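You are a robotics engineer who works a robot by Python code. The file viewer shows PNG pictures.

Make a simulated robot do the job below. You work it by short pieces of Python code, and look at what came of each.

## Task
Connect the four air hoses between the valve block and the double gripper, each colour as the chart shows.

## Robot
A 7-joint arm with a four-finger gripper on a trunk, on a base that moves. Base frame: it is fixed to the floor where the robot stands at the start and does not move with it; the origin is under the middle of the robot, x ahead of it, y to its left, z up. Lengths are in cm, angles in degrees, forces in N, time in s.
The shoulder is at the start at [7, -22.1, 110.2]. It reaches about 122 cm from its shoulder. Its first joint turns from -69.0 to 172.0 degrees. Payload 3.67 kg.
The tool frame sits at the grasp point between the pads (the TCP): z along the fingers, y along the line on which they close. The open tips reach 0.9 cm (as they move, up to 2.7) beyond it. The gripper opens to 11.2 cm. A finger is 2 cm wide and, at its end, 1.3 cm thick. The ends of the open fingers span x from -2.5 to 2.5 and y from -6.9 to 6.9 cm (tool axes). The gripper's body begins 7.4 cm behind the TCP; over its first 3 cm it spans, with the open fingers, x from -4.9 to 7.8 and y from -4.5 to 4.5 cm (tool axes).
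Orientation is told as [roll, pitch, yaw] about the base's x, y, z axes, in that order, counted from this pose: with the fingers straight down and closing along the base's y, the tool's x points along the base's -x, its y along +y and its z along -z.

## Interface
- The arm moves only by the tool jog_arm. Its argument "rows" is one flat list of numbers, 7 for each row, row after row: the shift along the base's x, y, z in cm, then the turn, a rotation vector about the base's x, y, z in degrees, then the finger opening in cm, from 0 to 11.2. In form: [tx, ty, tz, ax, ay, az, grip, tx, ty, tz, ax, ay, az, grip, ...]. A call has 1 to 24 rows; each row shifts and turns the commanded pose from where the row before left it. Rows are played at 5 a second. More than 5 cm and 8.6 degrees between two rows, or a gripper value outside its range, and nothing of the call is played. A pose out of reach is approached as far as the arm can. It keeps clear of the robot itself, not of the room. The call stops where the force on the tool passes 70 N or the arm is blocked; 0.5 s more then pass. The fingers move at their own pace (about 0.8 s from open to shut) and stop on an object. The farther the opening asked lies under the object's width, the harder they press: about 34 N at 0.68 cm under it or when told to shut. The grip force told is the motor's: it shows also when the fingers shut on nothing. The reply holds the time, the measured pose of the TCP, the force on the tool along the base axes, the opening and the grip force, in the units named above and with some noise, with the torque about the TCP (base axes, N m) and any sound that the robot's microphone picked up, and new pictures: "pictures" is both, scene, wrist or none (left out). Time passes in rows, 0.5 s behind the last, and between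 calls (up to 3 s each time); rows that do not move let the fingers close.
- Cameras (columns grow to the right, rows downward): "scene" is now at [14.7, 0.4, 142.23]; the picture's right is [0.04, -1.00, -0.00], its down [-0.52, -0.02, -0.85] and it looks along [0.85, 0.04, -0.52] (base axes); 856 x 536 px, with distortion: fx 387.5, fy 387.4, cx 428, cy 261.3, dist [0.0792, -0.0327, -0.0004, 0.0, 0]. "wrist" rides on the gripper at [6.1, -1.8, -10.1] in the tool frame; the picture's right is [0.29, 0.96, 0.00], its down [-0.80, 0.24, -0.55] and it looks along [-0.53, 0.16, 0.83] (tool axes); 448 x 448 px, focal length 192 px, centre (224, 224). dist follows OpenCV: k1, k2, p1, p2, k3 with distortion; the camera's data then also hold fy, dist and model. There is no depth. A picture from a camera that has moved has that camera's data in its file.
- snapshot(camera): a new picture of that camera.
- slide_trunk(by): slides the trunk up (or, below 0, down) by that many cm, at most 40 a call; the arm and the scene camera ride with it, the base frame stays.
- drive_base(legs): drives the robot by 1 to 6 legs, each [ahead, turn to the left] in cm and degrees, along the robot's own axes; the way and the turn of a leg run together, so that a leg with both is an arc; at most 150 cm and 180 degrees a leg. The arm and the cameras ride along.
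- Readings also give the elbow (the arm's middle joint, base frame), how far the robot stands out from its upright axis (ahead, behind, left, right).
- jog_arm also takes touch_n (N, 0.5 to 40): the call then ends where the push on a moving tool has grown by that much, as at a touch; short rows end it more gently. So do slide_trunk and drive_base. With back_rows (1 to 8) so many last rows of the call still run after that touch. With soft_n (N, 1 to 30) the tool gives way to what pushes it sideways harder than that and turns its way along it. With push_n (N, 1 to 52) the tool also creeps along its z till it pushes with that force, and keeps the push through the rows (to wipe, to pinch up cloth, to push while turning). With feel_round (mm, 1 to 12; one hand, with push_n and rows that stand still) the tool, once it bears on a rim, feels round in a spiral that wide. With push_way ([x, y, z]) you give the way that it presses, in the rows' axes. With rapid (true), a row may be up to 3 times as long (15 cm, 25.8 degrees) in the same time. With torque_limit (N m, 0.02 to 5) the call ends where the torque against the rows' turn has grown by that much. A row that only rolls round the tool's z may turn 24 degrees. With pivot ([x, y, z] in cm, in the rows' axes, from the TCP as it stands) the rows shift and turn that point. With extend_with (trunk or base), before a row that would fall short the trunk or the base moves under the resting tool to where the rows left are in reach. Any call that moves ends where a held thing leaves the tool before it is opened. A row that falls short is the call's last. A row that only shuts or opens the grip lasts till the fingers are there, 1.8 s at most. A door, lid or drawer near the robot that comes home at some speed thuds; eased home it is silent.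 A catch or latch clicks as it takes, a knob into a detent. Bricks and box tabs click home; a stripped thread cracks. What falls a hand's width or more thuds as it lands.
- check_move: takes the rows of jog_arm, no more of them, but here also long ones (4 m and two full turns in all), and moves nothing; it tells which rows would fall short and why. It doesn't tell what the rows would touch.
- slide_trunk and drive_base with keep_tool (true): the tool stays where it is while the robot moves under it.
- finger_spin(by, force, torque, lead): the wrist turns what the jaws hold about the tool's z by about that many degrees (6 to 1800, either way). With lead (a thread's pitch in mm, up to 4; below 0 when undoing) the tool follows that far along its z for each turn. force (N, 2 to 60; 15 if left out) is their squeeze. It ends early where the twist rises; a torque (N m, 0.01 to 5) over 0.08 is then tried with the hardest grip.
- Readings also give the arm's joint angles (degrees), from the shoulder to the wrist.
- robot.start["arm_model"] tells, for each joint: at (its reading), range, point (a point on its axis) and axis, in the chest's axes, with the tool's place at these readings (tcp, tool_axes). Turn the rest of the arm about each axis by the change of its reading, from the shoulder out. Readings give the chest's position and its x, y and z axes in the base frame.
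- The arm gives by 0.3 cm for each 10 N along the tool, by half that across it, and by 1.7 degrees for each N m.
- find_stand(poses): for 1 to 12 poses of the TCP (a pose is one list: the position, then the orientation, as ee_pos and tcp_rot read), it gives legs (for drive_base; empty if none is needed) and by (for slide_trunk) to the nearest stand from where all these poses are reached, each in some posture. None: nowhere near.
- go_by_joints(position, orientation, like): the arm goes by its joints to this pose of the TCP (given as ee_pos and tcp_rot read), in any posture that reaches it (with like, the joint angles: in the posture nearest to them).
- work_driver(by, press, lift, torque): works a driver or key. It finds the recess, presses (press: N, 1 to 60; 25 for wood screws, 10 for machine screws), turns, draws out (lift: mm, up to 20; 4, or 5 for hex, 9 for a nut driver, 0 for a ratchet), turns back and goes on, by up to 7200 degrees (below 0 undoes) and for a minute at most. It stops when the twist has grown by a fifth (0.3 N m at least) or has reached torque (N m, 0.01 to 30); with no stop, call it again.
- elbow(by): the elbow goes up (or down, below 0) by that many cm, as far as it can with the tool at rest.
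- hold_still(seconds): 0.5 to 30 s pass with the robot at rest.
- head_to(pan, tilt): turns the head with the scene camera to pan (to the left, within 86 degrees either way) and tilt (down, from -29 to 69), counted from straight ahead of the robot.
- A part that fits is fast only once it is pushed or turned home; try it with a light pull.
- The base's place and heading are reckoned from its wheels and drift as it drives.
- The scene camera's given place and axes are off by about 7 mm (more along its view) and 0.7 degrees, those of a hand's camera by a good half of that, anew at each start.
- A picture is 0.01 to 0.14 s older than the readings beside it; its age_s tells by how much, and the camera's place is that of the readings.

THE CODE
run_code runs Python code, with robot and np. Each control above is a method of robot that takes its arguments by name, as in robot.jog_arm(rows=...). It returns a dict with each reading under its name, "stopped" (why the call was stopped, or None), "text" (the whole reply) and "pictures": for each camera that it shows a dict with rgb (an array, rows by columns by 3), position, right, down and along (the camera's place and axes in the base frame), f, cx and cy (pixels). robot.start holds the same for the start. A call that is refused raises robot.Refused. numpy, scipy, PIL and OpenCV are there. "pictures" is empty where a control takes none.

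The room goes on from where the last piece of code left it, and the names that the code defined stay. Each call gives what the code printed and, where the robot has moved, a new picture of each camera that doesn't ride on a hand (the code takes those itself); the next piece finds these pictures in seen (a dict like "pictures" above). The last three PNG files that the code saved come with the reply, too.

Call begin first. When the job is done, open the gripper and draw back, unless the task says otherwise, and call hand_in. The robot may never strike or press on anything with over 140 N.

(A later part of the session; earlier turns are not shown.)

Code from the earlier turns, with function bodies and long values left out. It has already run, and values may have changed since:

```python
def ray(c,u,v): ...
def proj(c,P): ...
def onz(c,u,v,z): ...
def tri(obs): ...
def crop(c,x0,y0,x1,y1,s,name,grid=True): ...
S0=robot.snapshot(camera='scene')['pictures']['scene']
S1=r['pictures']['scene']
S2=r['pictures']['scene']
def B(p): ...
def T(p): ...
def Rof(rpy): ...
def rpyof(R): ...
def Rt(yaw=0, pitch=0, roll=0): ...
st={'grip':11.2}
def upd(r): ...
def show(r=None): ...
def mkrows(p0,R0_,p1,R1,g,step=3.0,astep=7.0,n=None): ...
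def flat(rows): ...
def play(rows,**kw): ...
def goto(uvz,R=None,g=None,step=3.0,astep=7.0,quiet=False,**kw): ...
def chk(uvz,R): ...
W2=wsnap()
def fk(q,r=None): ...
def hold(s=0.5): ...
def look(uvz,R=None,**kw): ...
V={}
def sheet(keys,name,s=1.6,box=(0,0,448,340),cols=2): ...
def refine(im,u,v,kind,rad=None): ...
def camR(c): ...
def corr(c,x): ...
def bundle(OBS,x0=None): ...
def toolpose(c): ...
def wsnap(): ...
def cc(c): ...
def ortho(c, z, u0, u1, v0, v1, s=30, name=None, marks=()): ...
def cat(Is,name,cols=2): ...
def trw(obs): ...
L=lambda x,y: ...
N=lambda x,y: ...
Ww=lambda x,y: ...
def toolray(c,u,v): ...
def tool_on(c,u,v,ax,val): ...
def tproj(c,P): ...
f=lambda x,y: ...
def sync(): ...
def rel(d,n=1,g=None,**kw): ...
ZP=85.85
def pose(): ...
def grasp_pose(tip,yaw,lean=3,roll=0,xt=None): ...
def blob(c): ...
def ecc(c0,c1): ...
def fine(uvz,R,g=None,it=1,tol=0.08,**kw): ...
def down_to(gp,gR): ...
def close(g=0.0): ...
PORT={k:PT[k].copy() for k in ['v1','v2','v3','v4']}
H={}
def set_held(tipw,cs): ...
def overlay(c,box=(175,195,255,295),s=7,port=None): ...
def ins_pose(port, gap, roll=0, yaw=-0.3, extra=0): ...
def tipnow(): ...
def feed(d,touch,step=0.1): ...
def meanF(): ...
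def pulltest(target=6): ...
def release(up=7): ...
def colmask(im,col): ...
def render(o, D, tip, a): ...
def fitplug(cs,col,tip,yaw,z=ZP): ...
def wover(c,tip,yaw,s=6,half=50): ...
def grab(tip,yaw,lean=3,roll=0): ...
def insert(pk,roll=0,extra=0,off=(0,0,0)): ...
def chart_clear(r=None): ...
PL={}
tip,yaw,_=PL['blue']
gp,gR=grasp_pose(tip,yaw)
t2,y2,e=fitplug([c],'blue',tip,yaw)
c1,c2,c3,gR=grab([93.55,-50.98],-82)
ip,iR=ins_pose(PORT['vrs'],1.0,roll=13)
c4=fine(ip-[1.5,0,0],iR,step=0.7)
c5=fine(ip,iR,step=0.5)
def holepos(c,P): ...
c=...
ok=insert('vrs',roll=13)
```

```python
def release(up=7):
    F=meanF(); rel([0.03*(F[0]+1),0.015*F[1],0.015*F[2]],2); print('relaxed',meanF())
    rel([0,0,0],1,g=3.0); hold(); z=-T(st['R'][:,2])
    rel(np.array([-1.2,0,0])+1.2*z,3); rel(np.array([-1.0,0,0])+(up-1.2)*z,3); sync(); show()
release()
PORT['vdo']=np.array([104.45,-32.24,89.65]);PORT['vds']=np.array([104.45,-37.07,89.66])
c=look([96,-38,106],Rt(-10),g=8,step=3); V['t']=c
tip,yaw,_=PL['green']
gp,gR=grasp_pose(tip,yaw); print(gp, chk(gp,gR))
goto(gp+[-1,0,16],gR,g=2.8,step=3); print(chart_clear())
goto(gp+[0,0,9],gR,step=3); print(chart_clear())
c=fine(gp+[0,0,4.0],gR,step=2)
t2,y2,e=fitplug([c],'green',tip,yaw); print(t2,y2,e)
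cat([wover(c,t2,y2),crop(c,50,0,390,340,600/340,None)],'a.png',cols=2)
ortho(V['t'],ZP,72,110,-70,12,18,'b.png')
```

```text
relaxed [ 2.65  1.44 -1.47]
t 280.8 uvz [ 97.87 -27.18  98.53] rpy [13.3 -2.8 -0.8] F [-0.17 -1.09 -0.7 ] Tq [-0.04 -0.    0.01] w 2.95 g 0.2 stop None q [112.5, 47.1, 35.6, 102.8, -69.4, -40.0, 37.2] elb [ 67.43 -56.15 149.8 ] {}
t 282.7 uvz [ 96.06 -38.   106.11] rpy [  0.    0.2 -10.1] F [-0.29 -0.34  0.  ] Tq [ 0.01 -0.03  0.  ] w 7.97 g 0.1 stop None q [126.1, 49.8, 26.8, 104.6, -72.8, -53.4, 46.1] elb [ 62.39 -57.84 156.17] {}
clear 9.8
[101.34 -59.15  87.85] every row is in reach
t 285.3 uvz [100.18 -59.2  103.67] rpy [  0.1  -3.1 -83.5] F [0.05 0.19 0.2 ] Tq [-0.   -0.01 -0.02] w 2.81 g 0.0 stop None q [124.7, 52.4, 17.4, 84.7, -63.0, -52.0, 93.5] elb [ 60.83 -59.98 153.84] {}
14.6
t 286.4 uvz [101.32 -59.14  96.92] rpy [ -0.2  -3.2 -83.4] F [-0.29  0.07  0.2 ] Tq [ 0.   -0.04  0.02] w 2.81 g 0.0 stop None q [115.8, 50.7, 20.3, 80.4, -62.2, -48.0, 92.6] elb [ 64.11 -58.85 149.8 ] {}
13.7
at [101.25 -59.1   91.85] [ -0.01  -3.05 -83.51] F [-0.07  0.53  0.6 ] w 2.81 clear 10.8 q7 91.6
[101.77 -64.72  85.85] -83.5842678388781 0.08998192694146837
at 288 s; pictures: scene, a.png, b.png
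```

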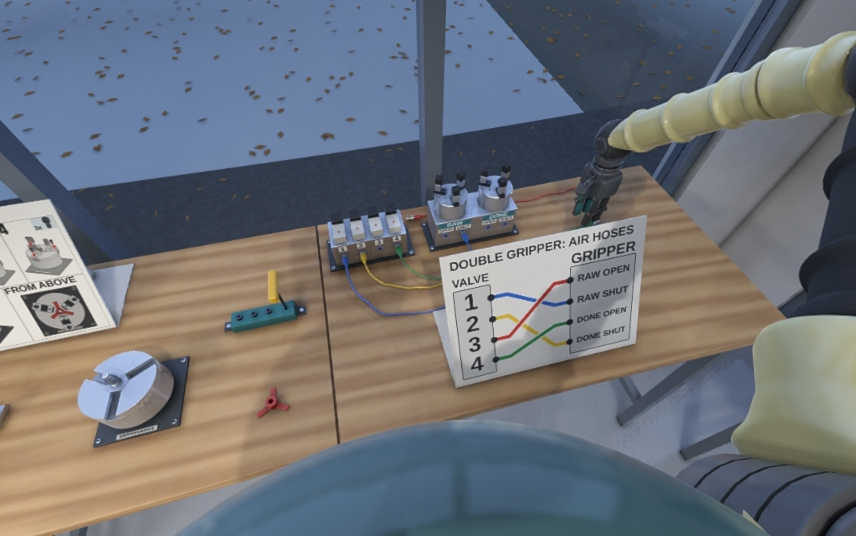

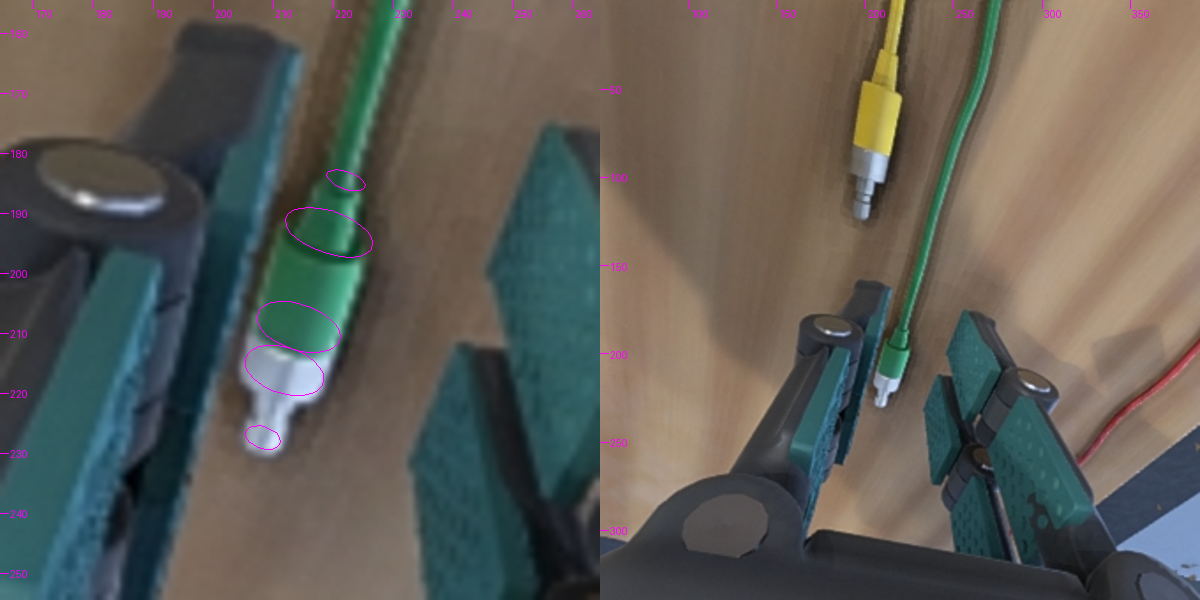

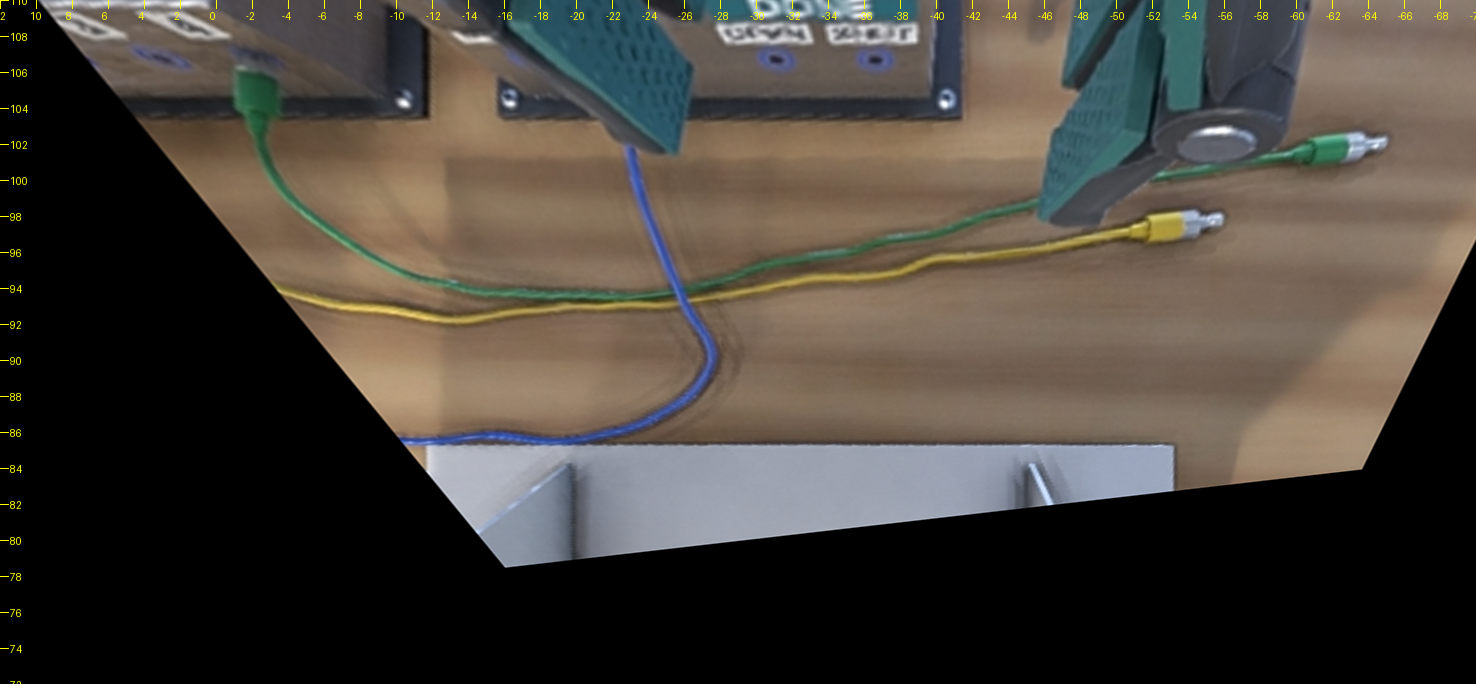

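```python
c1,c2,c3,gR=grab([101.8,-64.82],-82.5); H['tip'][1]=0.03
ip,iR=ins_pose(PORT['vdo'],1.0,roll=-13); print(ip)
goto([99,-54,102],gR,quiet=True,step=1.5); print(chart_clear())
goto([96.5,-42,104],Rt(-35,-3),quiet=True,step=1.2,astep=6); print(chart_clear())
goto([96,-31.8,99],iR,step=1.2,astep=6); print(chart_clear())
c4=fine(ip-[1.5,0,0],iR,step=0.7)
c5=fine(ip,iR,step=0.5); print(tipnow())
print([holepos(c,PORT['vdo']) for c in (c4,c5)])
cat([overlay(c3),overlay(c4,port=PORT['vdo']),overlay(c5,port=PORT['vdo'])],'a.png',cols=3)
crop(c5,0,0,448,330,2.5,'b.png')
```

```text
at [101.1  -59.44  89.55] [ -0.35  -3.04 -82.37] F [-0.53 -0.9   0.1 ] w 2.81 clear 9.3 q7 90.4
STOP stopped in row 7: the force on the tool changed by as much as was asked; the commanded pose now lies on the row's line, as far along as the tool got
down [101.2  -59.24  88.04] [ -0.03  -3.03 -82.73] F [1.02 0.78 0.8 ]
closed [101.18 -59.2   87.95] [ -0.01  -2.96 -82.64] w 1.4 g 34.2 F [-0.29 -0.16 -0.43] Tq [0.02 0.01 0.01]
tip in tool (before centring) [-5.51 -0.11  2.44]
axis [-1.    0.    0.05]
lifted w 1.4 F [ 0.    0.02 -0.62]
[ 97.82 -31.76  91.75]
12.7
10.1
t 302.8 uvz [ 95.92 -31.66  98.88] rpy [-12.9  -2.8   0.6] F [ 0.78 -0.19  0.9 ] Tq [-0.02  0.03  0.02] w 1.4 g 33.8 stop None q [119.7, 34.0, 22.5, 107.1, -86.9, -47.0, 59.5] elb [ 71.92 -47.24 157.51] {}
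8.9
at [ 96.31 -31.62  91.78] [-12.97  -3.19   0.64] F [0.51 0.39 0.4 ] w 1.4 clear 8.0 q7 63.3
at [ 97.73 -31.79  91.61] [-12.72  -2.54   0.02] F [ 0.07 -0.53 -0.3 ] w 1.4 clear 9.4 q7 60.3
[103.35 -32.29  89.47]
[array([104.45, -32.04,  89.62]), array([104.45, -32.14,  89.43])]
at 308 s; pictures: scene, a.png, b.png
```

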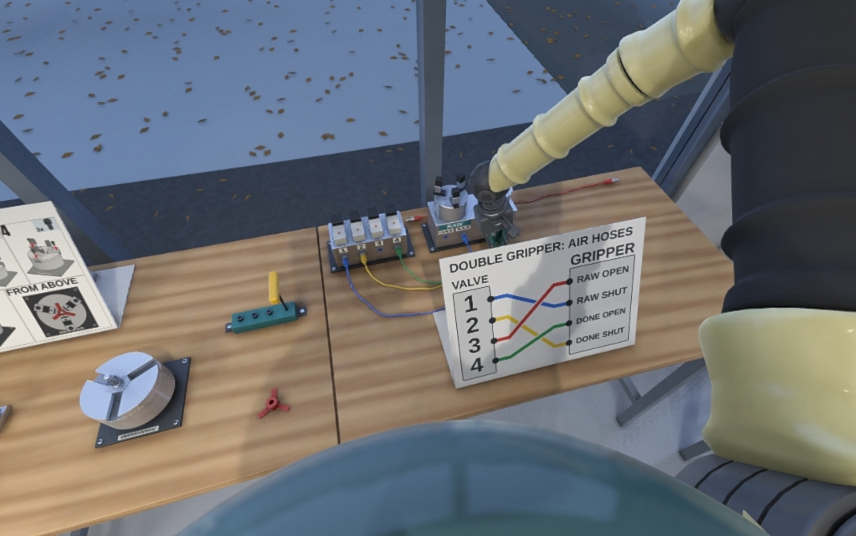

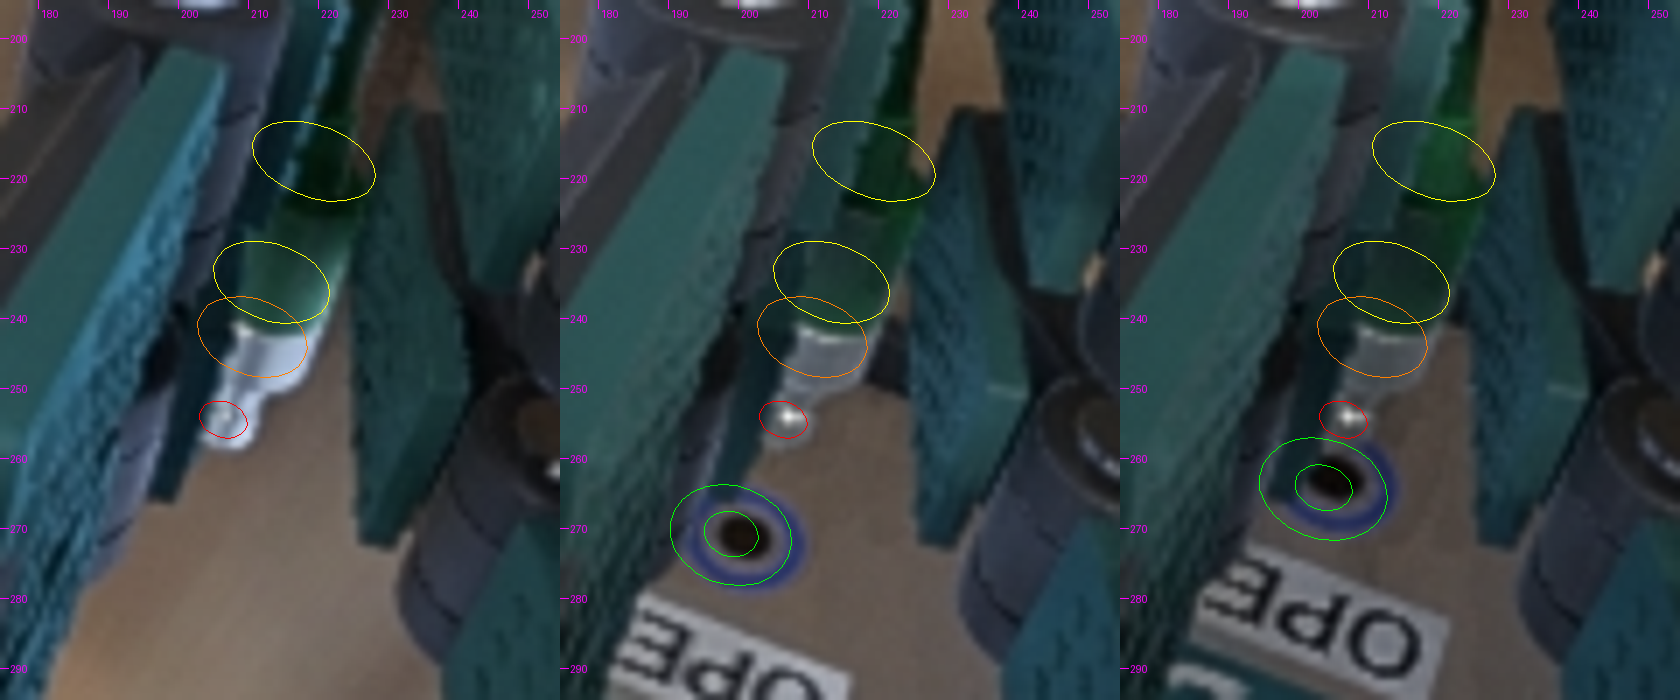

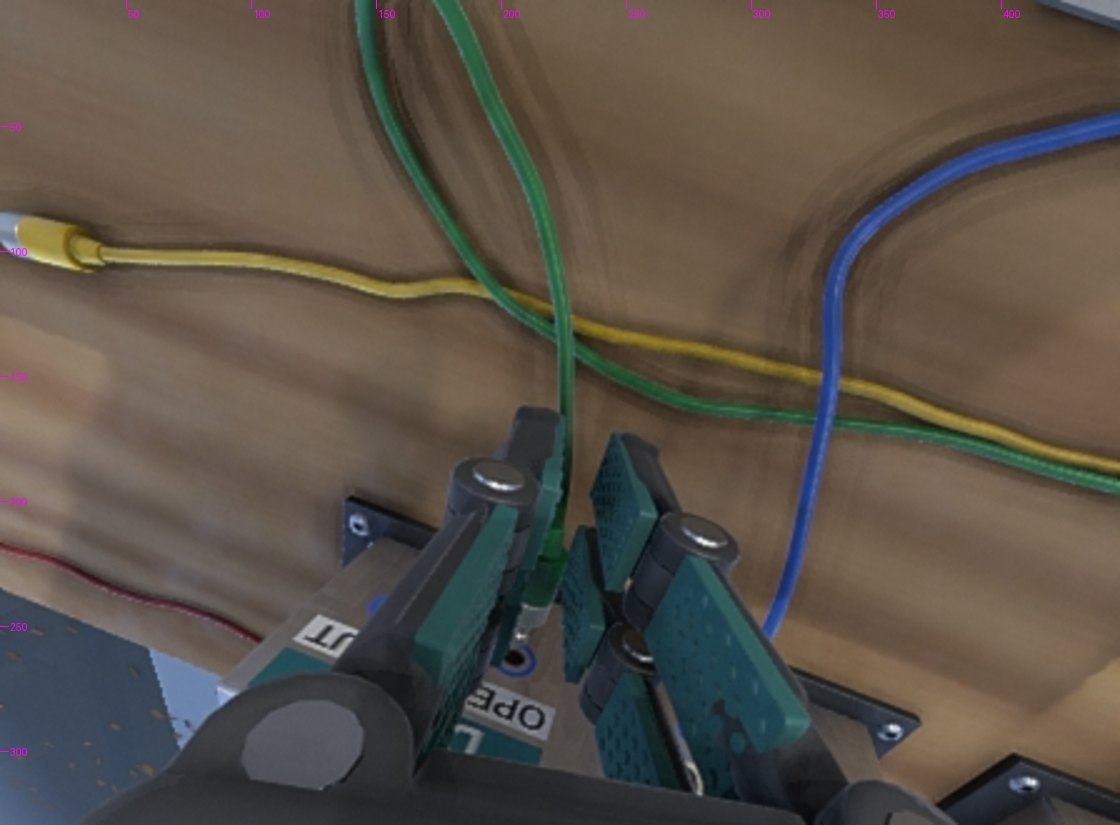

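```python
PORT['vdo']=np.array([104.45,-32.13,89.6])
H['tip']=np.array([-5.63,0.03,2.42])
ok=insert('vdo',roll=-13)
if ok: pulltest()
```

```text
at [ 98.56 -31.6   91.65] [-13.43  -2.86   0.48] F [0.61 0.37 0.  ] w 1.4 clear 9.7 q7 60.2
tip [104.3  -32.08  89.57]
feed 1.6 tip [105.19 -32.21  89.65] F0 [ 3.49 -0.45 -2.7 ] F [ 3.85 -0.47 -2.32] Tq [-0.04  0.03 -0.02] w 1.4 ["stopped in row 12: the force on the tool changed by as much as was asked; the commanded pose now lies on the row's line, as far along as the tool got"]
feed 1.4 tip [105.88 -32.12  89.58] F0 [-12.25  -0.37  -2.  ] F [-13.37   0.18  -1.38] Tq [ 0.01  0.34 -0.07] w 1.4 ['heard: snap']
depth 1.4307734629036162
  tip [105.87 -32.11  89.58] F [-12.87   0.53  -1.38]
  tip [106.   -32.17  89.49] F [-4.22 -0.81 -1.3 ]
  tip [106.   -32.18  89.5 ] F [ 3.03 -0.74 -2.43]
pull: tip [105.83 -32.16  89.58] F [ 7.29 -0.13 -4.48]
at 320 s; pictures: scene, a.png
```

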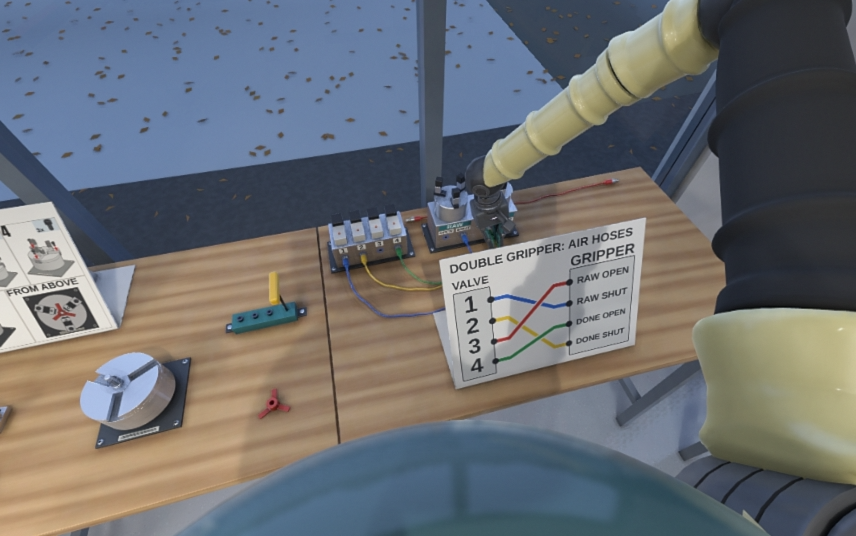

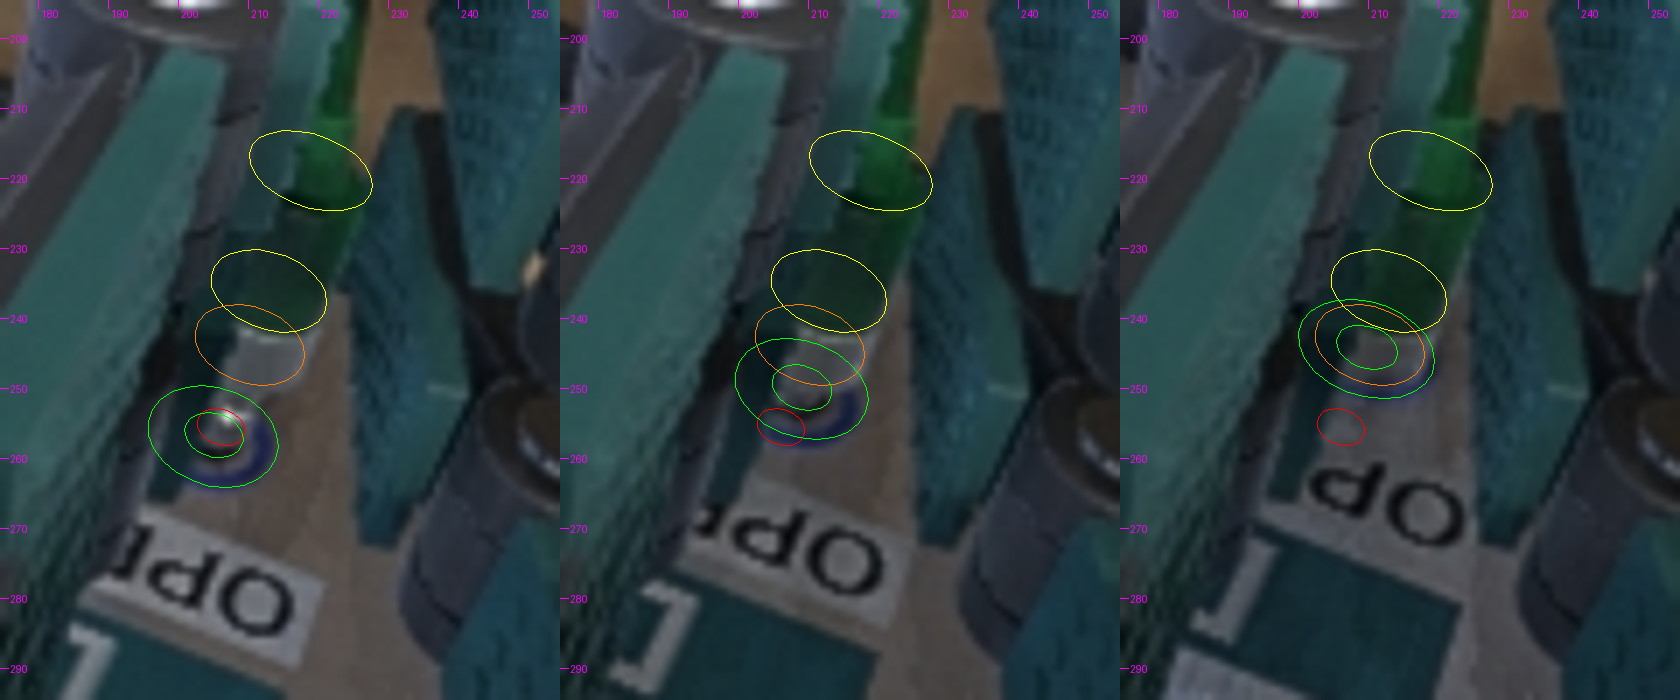

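```python
release()
c=look([96,-44,105],Rt(-45),g=8,step=3); V['u']=c
tip,yaw,e=fitplug([c],'yellow',[97.6,-55.9],-83); print(tip,yaw,e)
gp,gR=grasp_pose(tip,yaw)
goto(gp+[0,0,10],gR,g=2.8,step=3); print(chart_clear())
c=fine(gp+[0,0,4.0],gR,step=2)
t2,y2,e=fitplug([c],'yellow',tip,yaw); print(t2,y2,e)
cat([wover(c,t2,y2),crop(c,50,0,390,340,600/340,None)],'a.png',cols=2)
ortho(V['u'],ZP,72,110,-70,-10,20,'b.png')
```

```text
relaxed [ 1.73 -1.05 -1.44]
t 324.4 uvz [ 97.59 -29.98  98.42] rpy [-13.4  -3.    0.5] F [-0.02 -0.92 -0.5 ] Tq [-0.02  0.03 -0.02] w 2.98 g 0.1 stop None q [119.0, 31.3, 23.1, 105.0, -84.6, -47.0, 59.2] elb [ 73.46 -45.33 157.02] {}
t 326.8 uvz [ 95.81 -44.15 105.05] rpy [  0.1  -0.1 -45.1] F [ 0.61  0.37 -0.5 ] Tq [ 0.01 -0.02 -0.05] w 7.96 g 0.0 stop None q [129.2, 50.6, 19.6, 101.7, -69.0, -50.3, 73.1] elb [ 60.68 -58.72 157.02] {}
clear 9.4
[ 97.4  -55.71  85.85] -85.56154884335373 0.03813548354127375
t 328.4 uvz [ 96.92 -49.96  97.97] rpy [ -0.2  -3.  -85.5] F [0.27 0.66 0.1 ] Tq [-0.03  0.02  0.  ] w 2.75 g 0.1 stop None q [123.2, 46.4, 13.3, 94.9, -66.0, -42.1, 108.1] elb [ 64.82 -56.64 154.86] {}
10.6
at [ 97.   -50.09  91.84] [  0.03  -2.62 -85.79] F [-0.44 -0.51 -0.4 ] w 2.75 clear 8.5 q7 108.5
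[ 97.28 -55.68  85.85] -85.1148388774945 0.05538244732525921
at 330 s; pictures: scene, a.png, b.png
```

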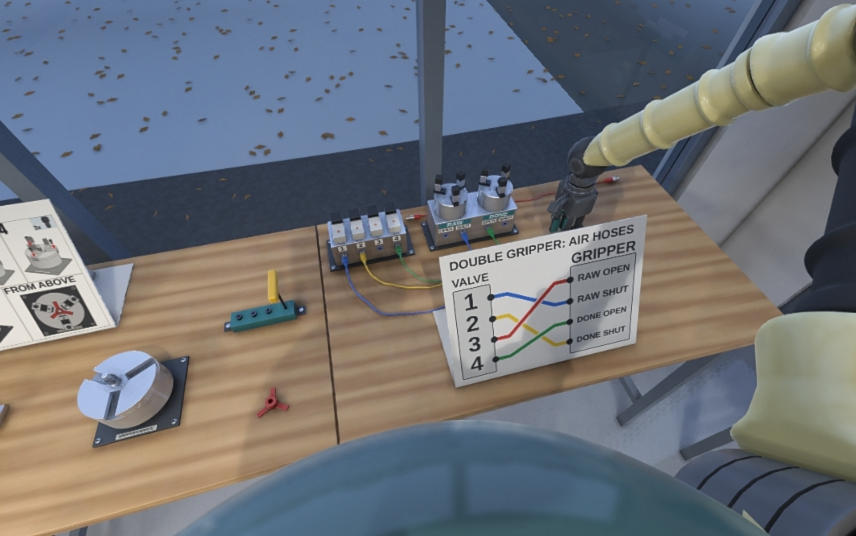

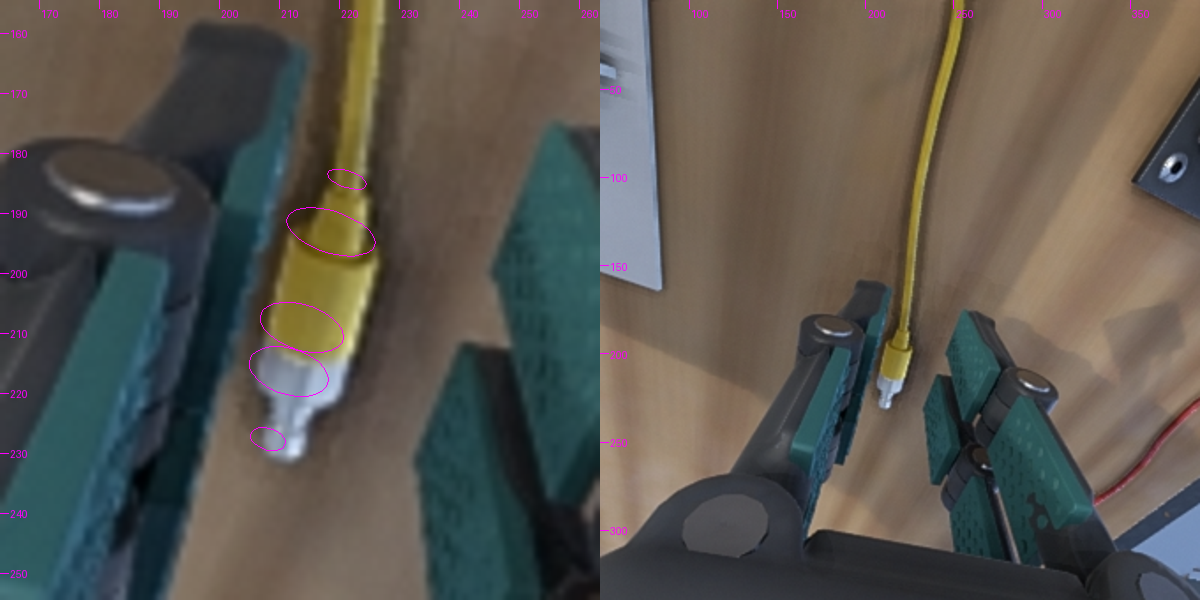

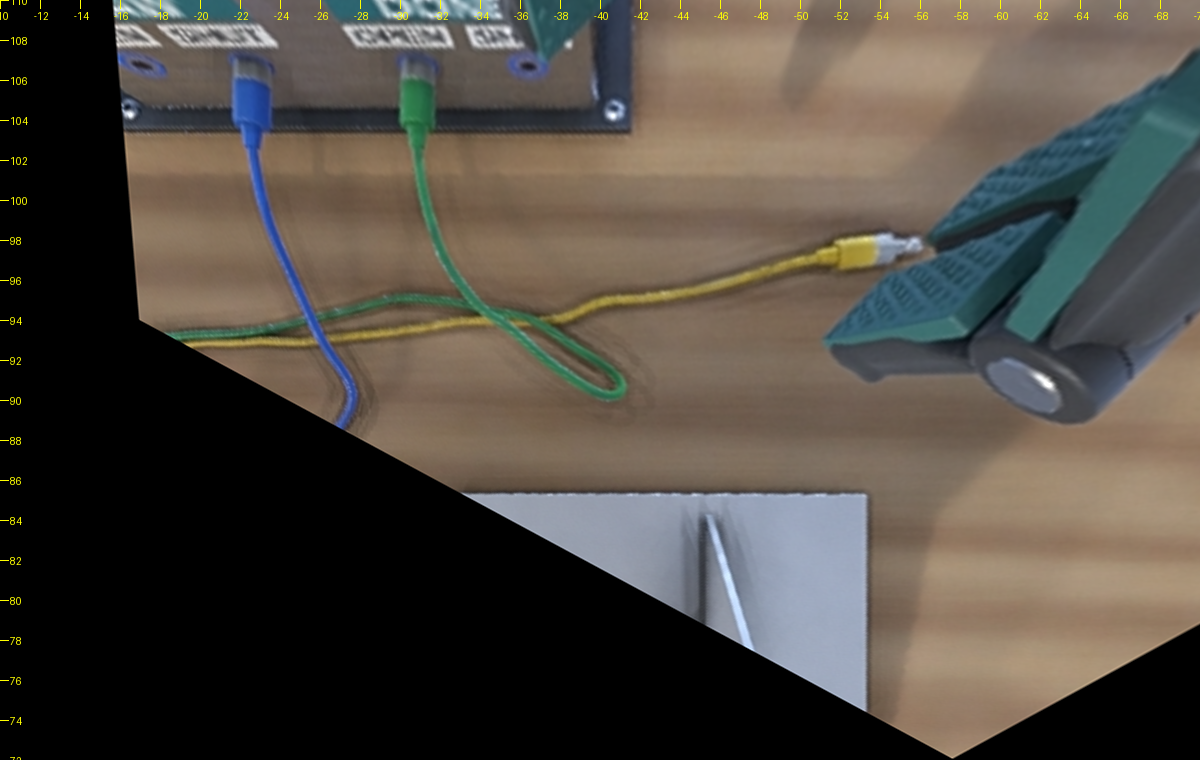

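```python
c1,c2,c3,gR=grab([97.6,-55.85],-82); H['tip'][1]=0.03
ip,iR=ins_pose(PORT['vds'],1.0,roll=13); print(ip)
goto([96.8,-48,93],gR,quiet=True,step=1.5); print(chart_clear())
goto([97,-42,93],Rt(-15,-3),quiet=True,step=1.0,astep=6); print(chart_clear())
c4=fine(ip-[0.7,0,0],iR,step=0.7,astep=5)
c5=fine(ip,iR,step=0.5); print(tipnow())
print([holepos(c,PORT['vds']) for c in (c4,c5)])
cat([overlay(c3),overlay(c4,port=PORT['vds']),overlay(c5,port=PORT['vds'])],'a.png',cols=3)
crop(c5,0,0,448,330,2.5,'b.png')
```

```text
at [ 96.79 -50.33  89.39] [  0.2   -3.27 -82.05] F [-0.27 -0.24 -0.2 ] w 2.75 clear 6.9 q7 105.6
down [ 96.99 -50.3   87.97] [ -0.3   -2.96 -82.03] F [ 0.24  0.15 -0.1 ]
closed [ 96.91 -50.27  87.72] [ -0.27  -2.82 -81.99] w 1.38 g 33.7 F [0.21 0.41 0.84] Tq [ 0.01 -0.04 -0.01]
tip in tool (before centring) [-5.5  -0.12  2.28]
axis [-1.    0.    0.05]
lifted w 1.38 F [-0.2  -0.1  -0.43]
[ 97.84 -37.52  91.6 ]
9.0
8.5
at [ 97.08 -37.5   91.63] [13.04 -3.05 -1.05] F [-0.29 -0.34 -0.4 ] w 1.38 clear 6.2 q7 24.8
at [ 98.02 -37.52  91.63] [13.22 -2.58 -1.1 ] F [ 0.17  0.27 -0.2 ] w 1.38 clear 6.9 q7 23.4
[103.62 -37.07  89.67]
[array([104.45, -36.95,  89.64]), array([104.45, -36.98,  89.76])]
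at 343 s; pictures: scene, a.png, b.png
```

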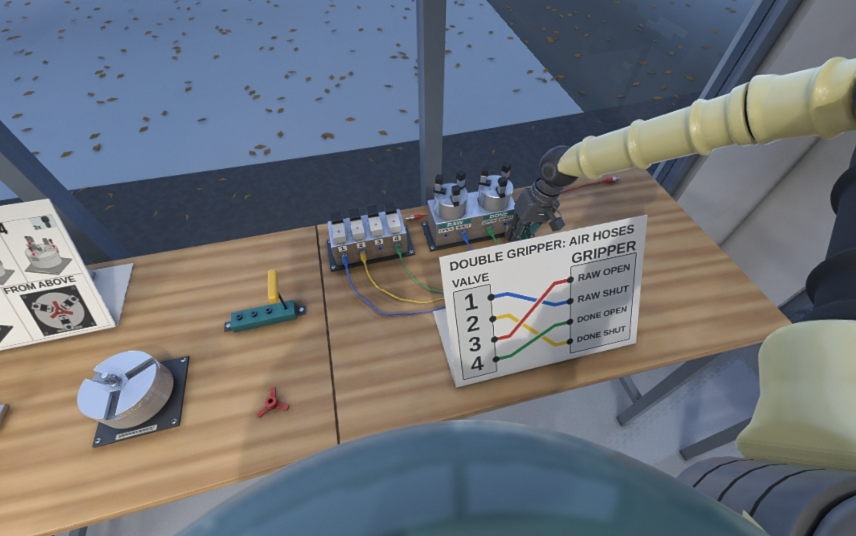

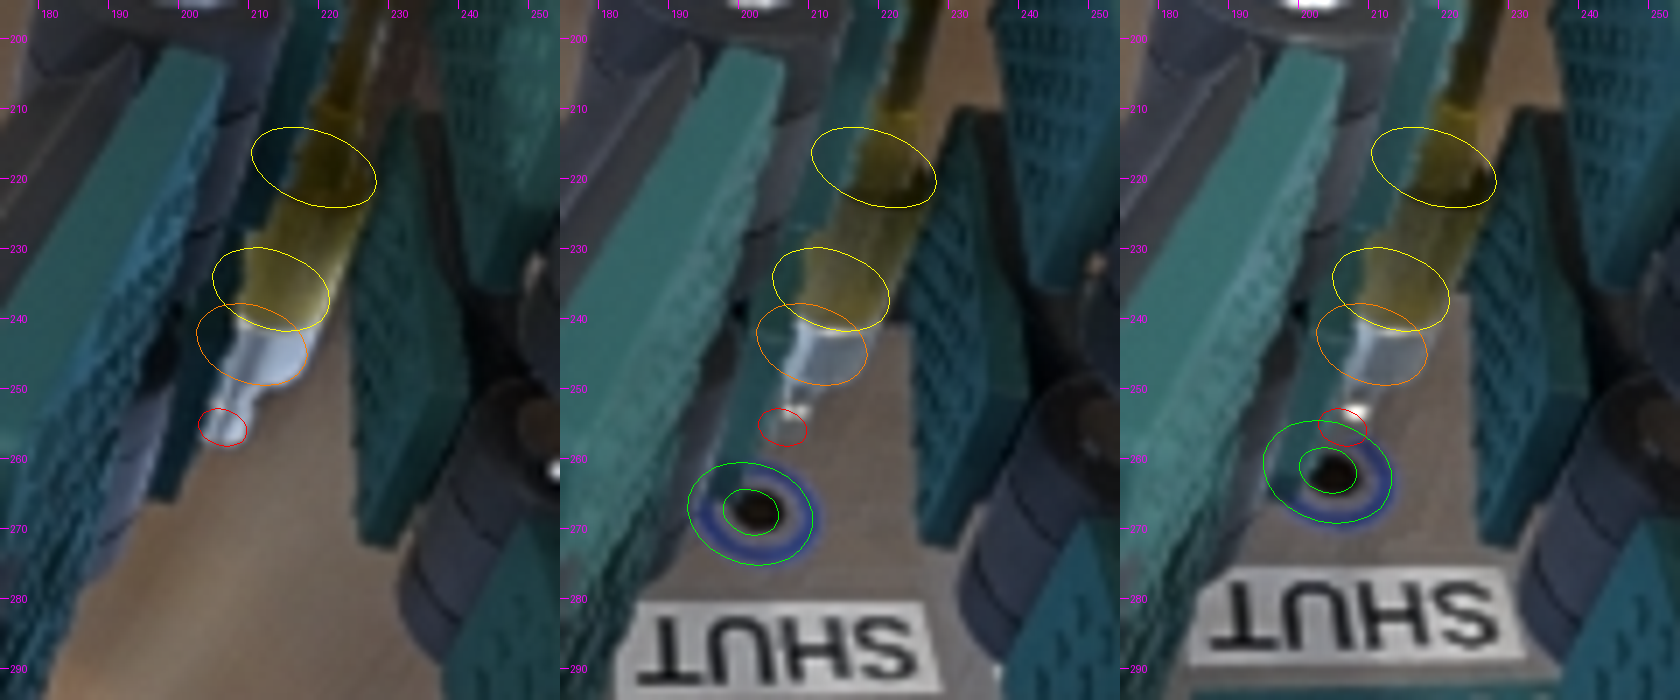

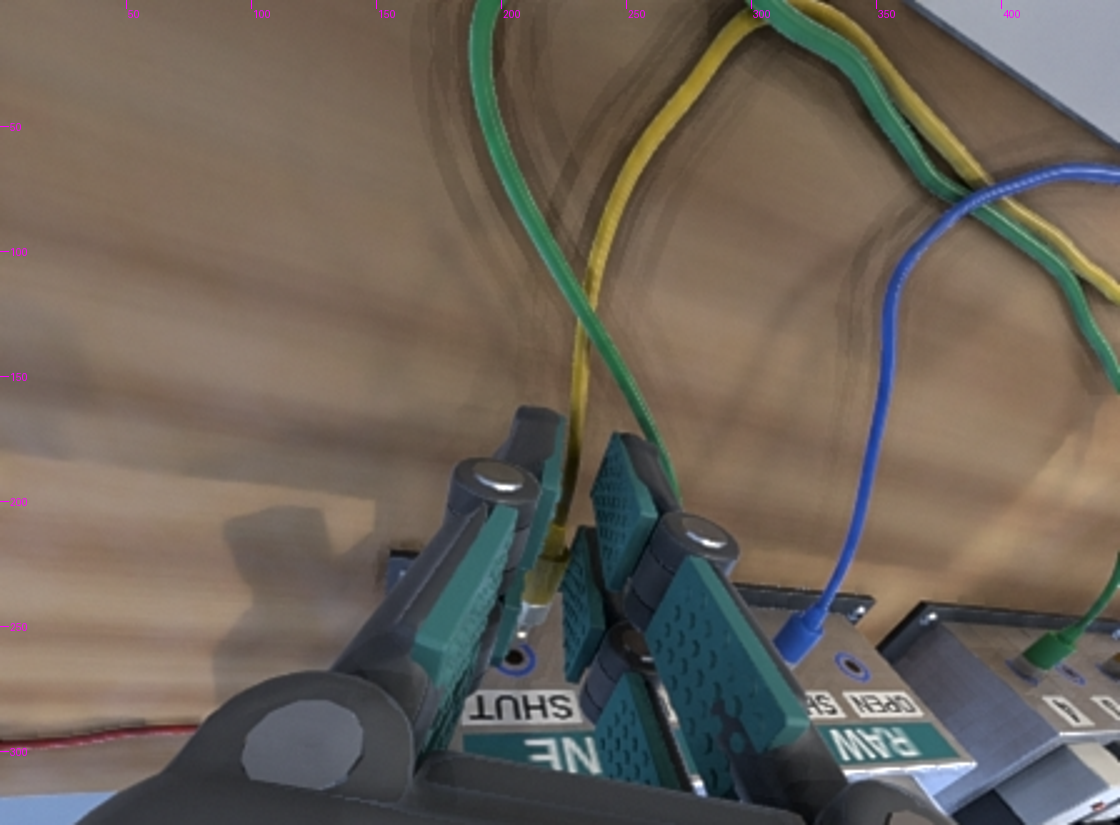

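```python
PORT['vds']=np.array([104.45,-37.0,89.66])
H['tip']=np.array([-5.55,0.03,2.32])
ok=insert('vds',roll=13)
if ok: pulltest()
```

```text
at [ 98.3  -37.39  91.8 ] [12.74 -2.84 -1.05] F [-0.32  0.39 -0.4 ] w 1.38 clear 7.3 q7 24.0
tip [103.96 -36.96  89.82]
feed 1.6 tip [105.16 -36.91  89.67] F0 [ 0.63 -1.6  -2.4 ] F [ 0.99 -2.12 -2.92] Tq [-0.06  0.11 -0.08] w 1.38 ["stopped in row 13: the force on the tool changed by as much as was asked; the commanded pose now lies on the row's line, as far along as the tool got"]
feed 1.4 tip [105.9  -37.07  89.62] F0 [-11.43   0.87  -0.5 ] F [-11.3   -0.34  -0.45] Tq [0.02 0.24 0.09] w 1.38 ['heard: snap']
depth 1.4540767000796961
  tip [106.01 -37.01  89.53] F [-11.38  -0.11  -0.16]
  tip [106.01 -37.02  89.53] F [-3.66  0.53 -3.15]
  tip [106.01 -37.02  89.54] F [ 3.04  0.81 -2.72]
pull: tip [105.95 -37.03  89.62] F [ 6.11  1.14 -4.88]
at 356 s; pictures: scene, a.png
```

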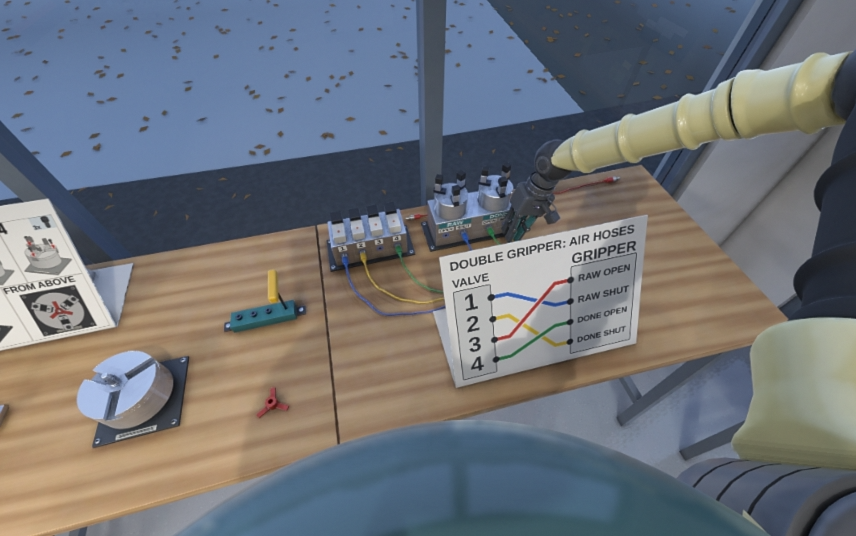

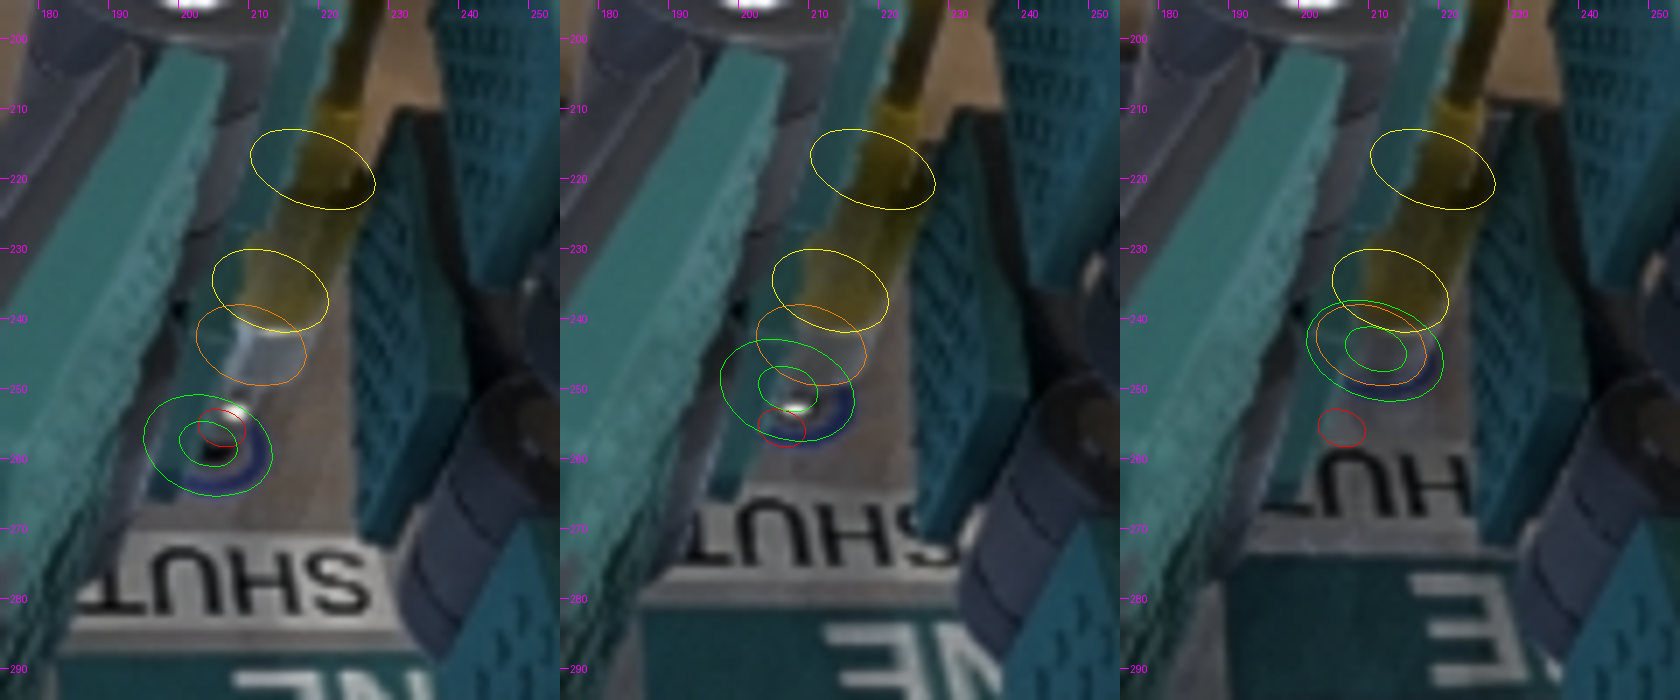

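```python
release()
goto([96,-44,112],Rt(0),g=11.2,step=3,quiet=True)
V['v']=look([104,-62,116],Rt(-60),step=4)
print(chk([116.5,-73.5,87.9],Rt(-85,-3)))
goto([98,-30,122],Rt(0),step=4,quiet=True)
V['w']=look([110,-14,116],Rt(30),step=4)
cat([ortho(V['v'],ZP,95,126,-92,-40,16),ortho(V['w'],ZP,95,126,-42,10,16)],'a.png',cols=2)
crop(V['w'],0,0,448,340,2.5,'b.png')
r=robot.head_to(pan=-55,tilt=35); S5=r['pictures']['scene']
```

```text
relaxed [ 3.55 -1.78 -3.08]
t 362.4 uvz [ 97.77 -38.97  98.44] rpy [13.2 -3.  -0.7] F [-0.51 -0.39  0.6 ] Tq [-0.01  0.    0.  ] w 2.96 g 0.0 stop None q [115.5, 55.3, 32.1, 98.3, -64.8, -44.0, 22.7] elb [ 62.07 -61.39 148.37] {}
t 366.6 uvz [104.06 -62.11 115.82] rpy [ -0.2   0.2 -59.6] F [-0.07 -0.7  -0.5 ] Tq [-0.    0.03  0.  ] w 11.2 g 0.0 stop None q [129.3, 52.6, 22.3, 75.5, -56.5, -66.0, 60.9] elb [ 59.56 -59.85 156.17] {}
clear 19.6
would fall short: row 11, 12 (row 11: the arm is stretched; short by 1.4 cm and 1.0 degrees; the last pose is in reach with the trunk moved by -15.0 cm; with extend_with the robot looks for a place from which the rows are in reach)
t 372.4 uvz [110.1  -14.28 116.06] rpy [ 0.   0.2 30.2] F [0.  0.  0.3] Tq [ 0.02 -0.01  0.01] w 11.2 g 0.0 stop None q [117.8, 27.3, 45.3, 86.4, -60.4, -63.8, 11.7] elb [ 75.51 -41.34 157.76] {}
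clear 24.2
at 374 s; pictures: scene, a.png, b.png
```

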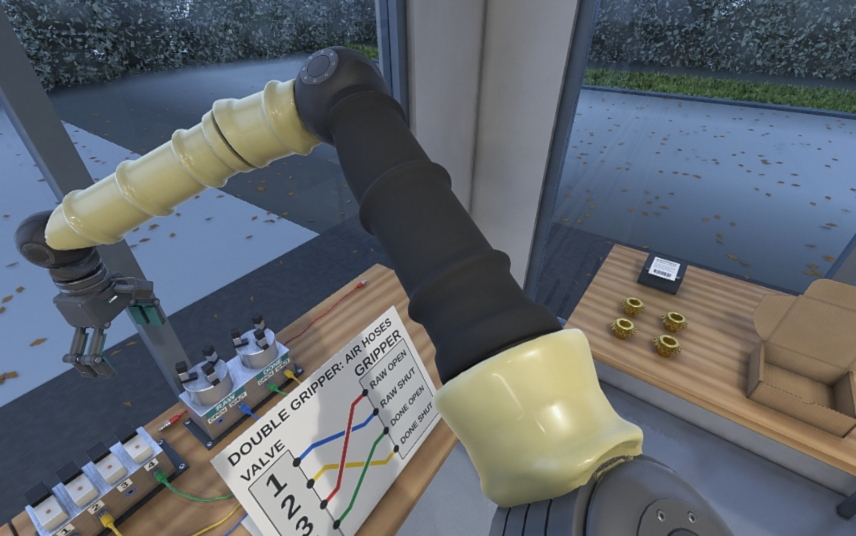

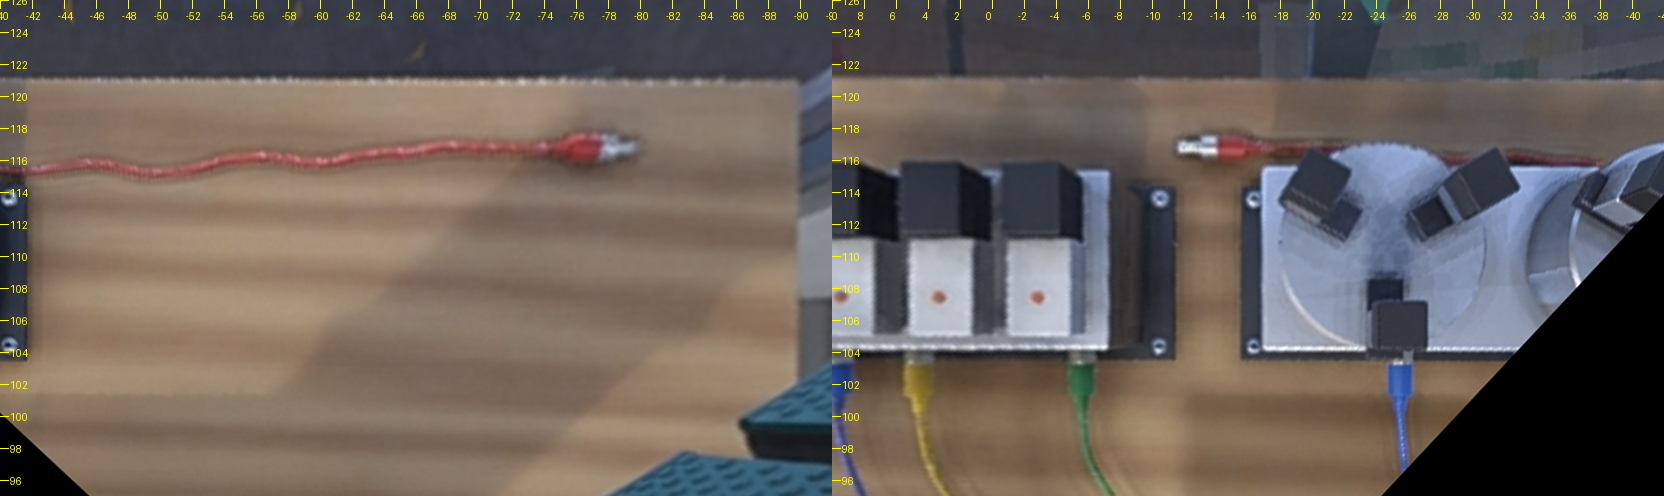

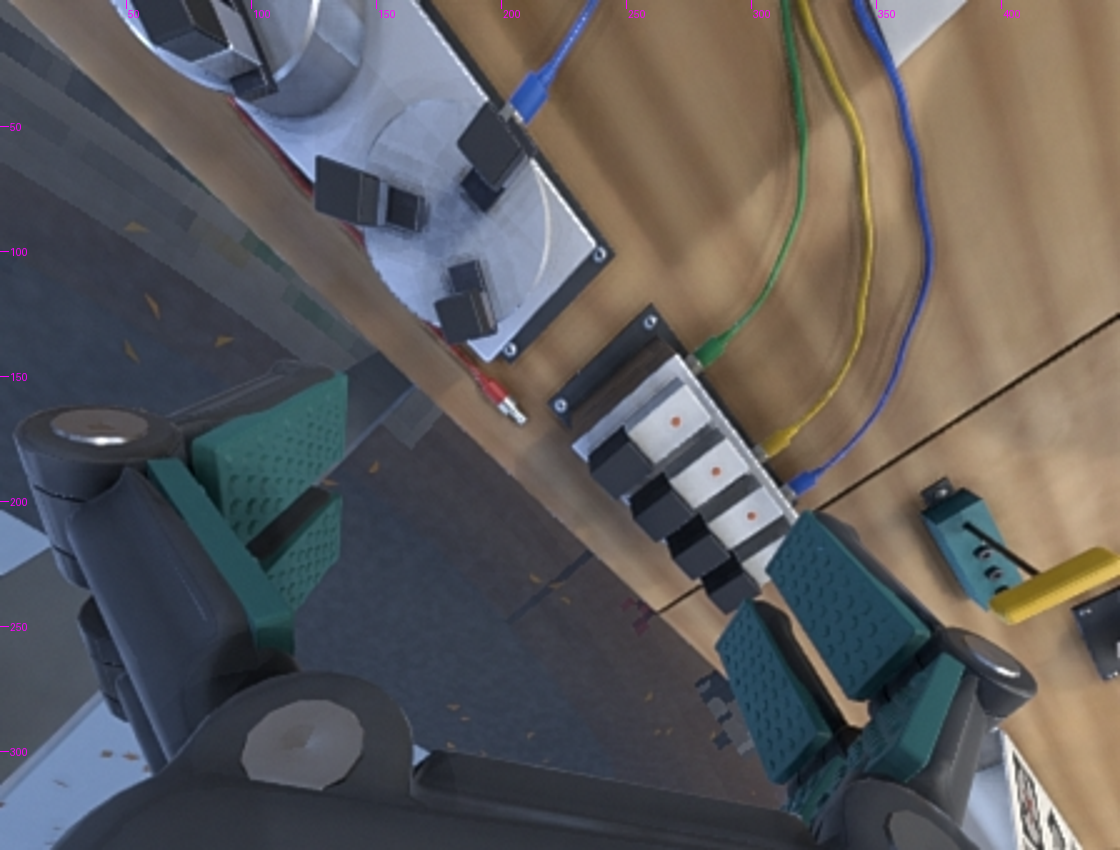

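```python
def vline(obs):
    A=[];b=[]
    for c,u,v in obs:
        o,d=ray(c if 'dist' in c else cc(c),u,v); n=np.array([-d[1],d[0]]); n/=np.linalg.norm(n); A.append(n); b.append(n@o[:2])
    p=np.linalg.lstsq(np.array(A),np.array(b),rcond=None)[0]; return T([p[0],p[1],0])[:2], np.array(A)@p-np.array(b)
print('post right edge',vline([(S1,381,135),(S2,442,120),(W2,540/2.4,650/2.4),(S0,431,150)]))
print('post left-front edge',vline([(S1,367,135),(S2,424.5,120),(W2,500/2.4,650/2.4),(S0,416,150)]))
for z in (75,85,95): print('side table',z,T(onz(S5,585,352,z)),T(onz(S5,616,244,z)),T(onz(S5,850,465,z)))
print(robot.find_stand(poses=[list(map(float,B([116.85,-74.5,87.85])))+list(map(float,rpyof(Rt(-90,-3)))),list(map(float,B([100.5,-2.4,91.7])))+list(map(float,rpyof(Rt(0,-3))))]))
r=robot.head_to(pan=-80,tilt=55)
```

```text
post right edge (array([115.16, -24.27]), array([ 0.47, -0.6 , -0.13,  0.24]))
post left-front edge (array([132.8 , -23.82]), array([-0.12,  0.32,  0.08, -0.28]))
side table 75 [  43.72 -103.1    75.  ] [  51.41 -174.74   75.  ] [ -17.08 -103.57   75.  ]
side table 85 [ 42.9  -92.72  85.  ] [  49.77 -156.77   85.  ] [-11.46 -93.13  85.  ]
side table 95 [ 42.08 -82.33  95.  ] [  48.14 -138.8    95.  ] [ -5.84 -82.69  95.  ]
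{'stopped': None, 'text': 'legs: [[0.0, -45.0], [21.21, 0.0], [0.0, 45.0]]\nby: -20.0', 'legs': [[0.0, -45.0], [21.21, 0.0], [0.0, 45.0]], 'by': -20.0, 'pictures': {}}
at 375 s; pictures: scene
```

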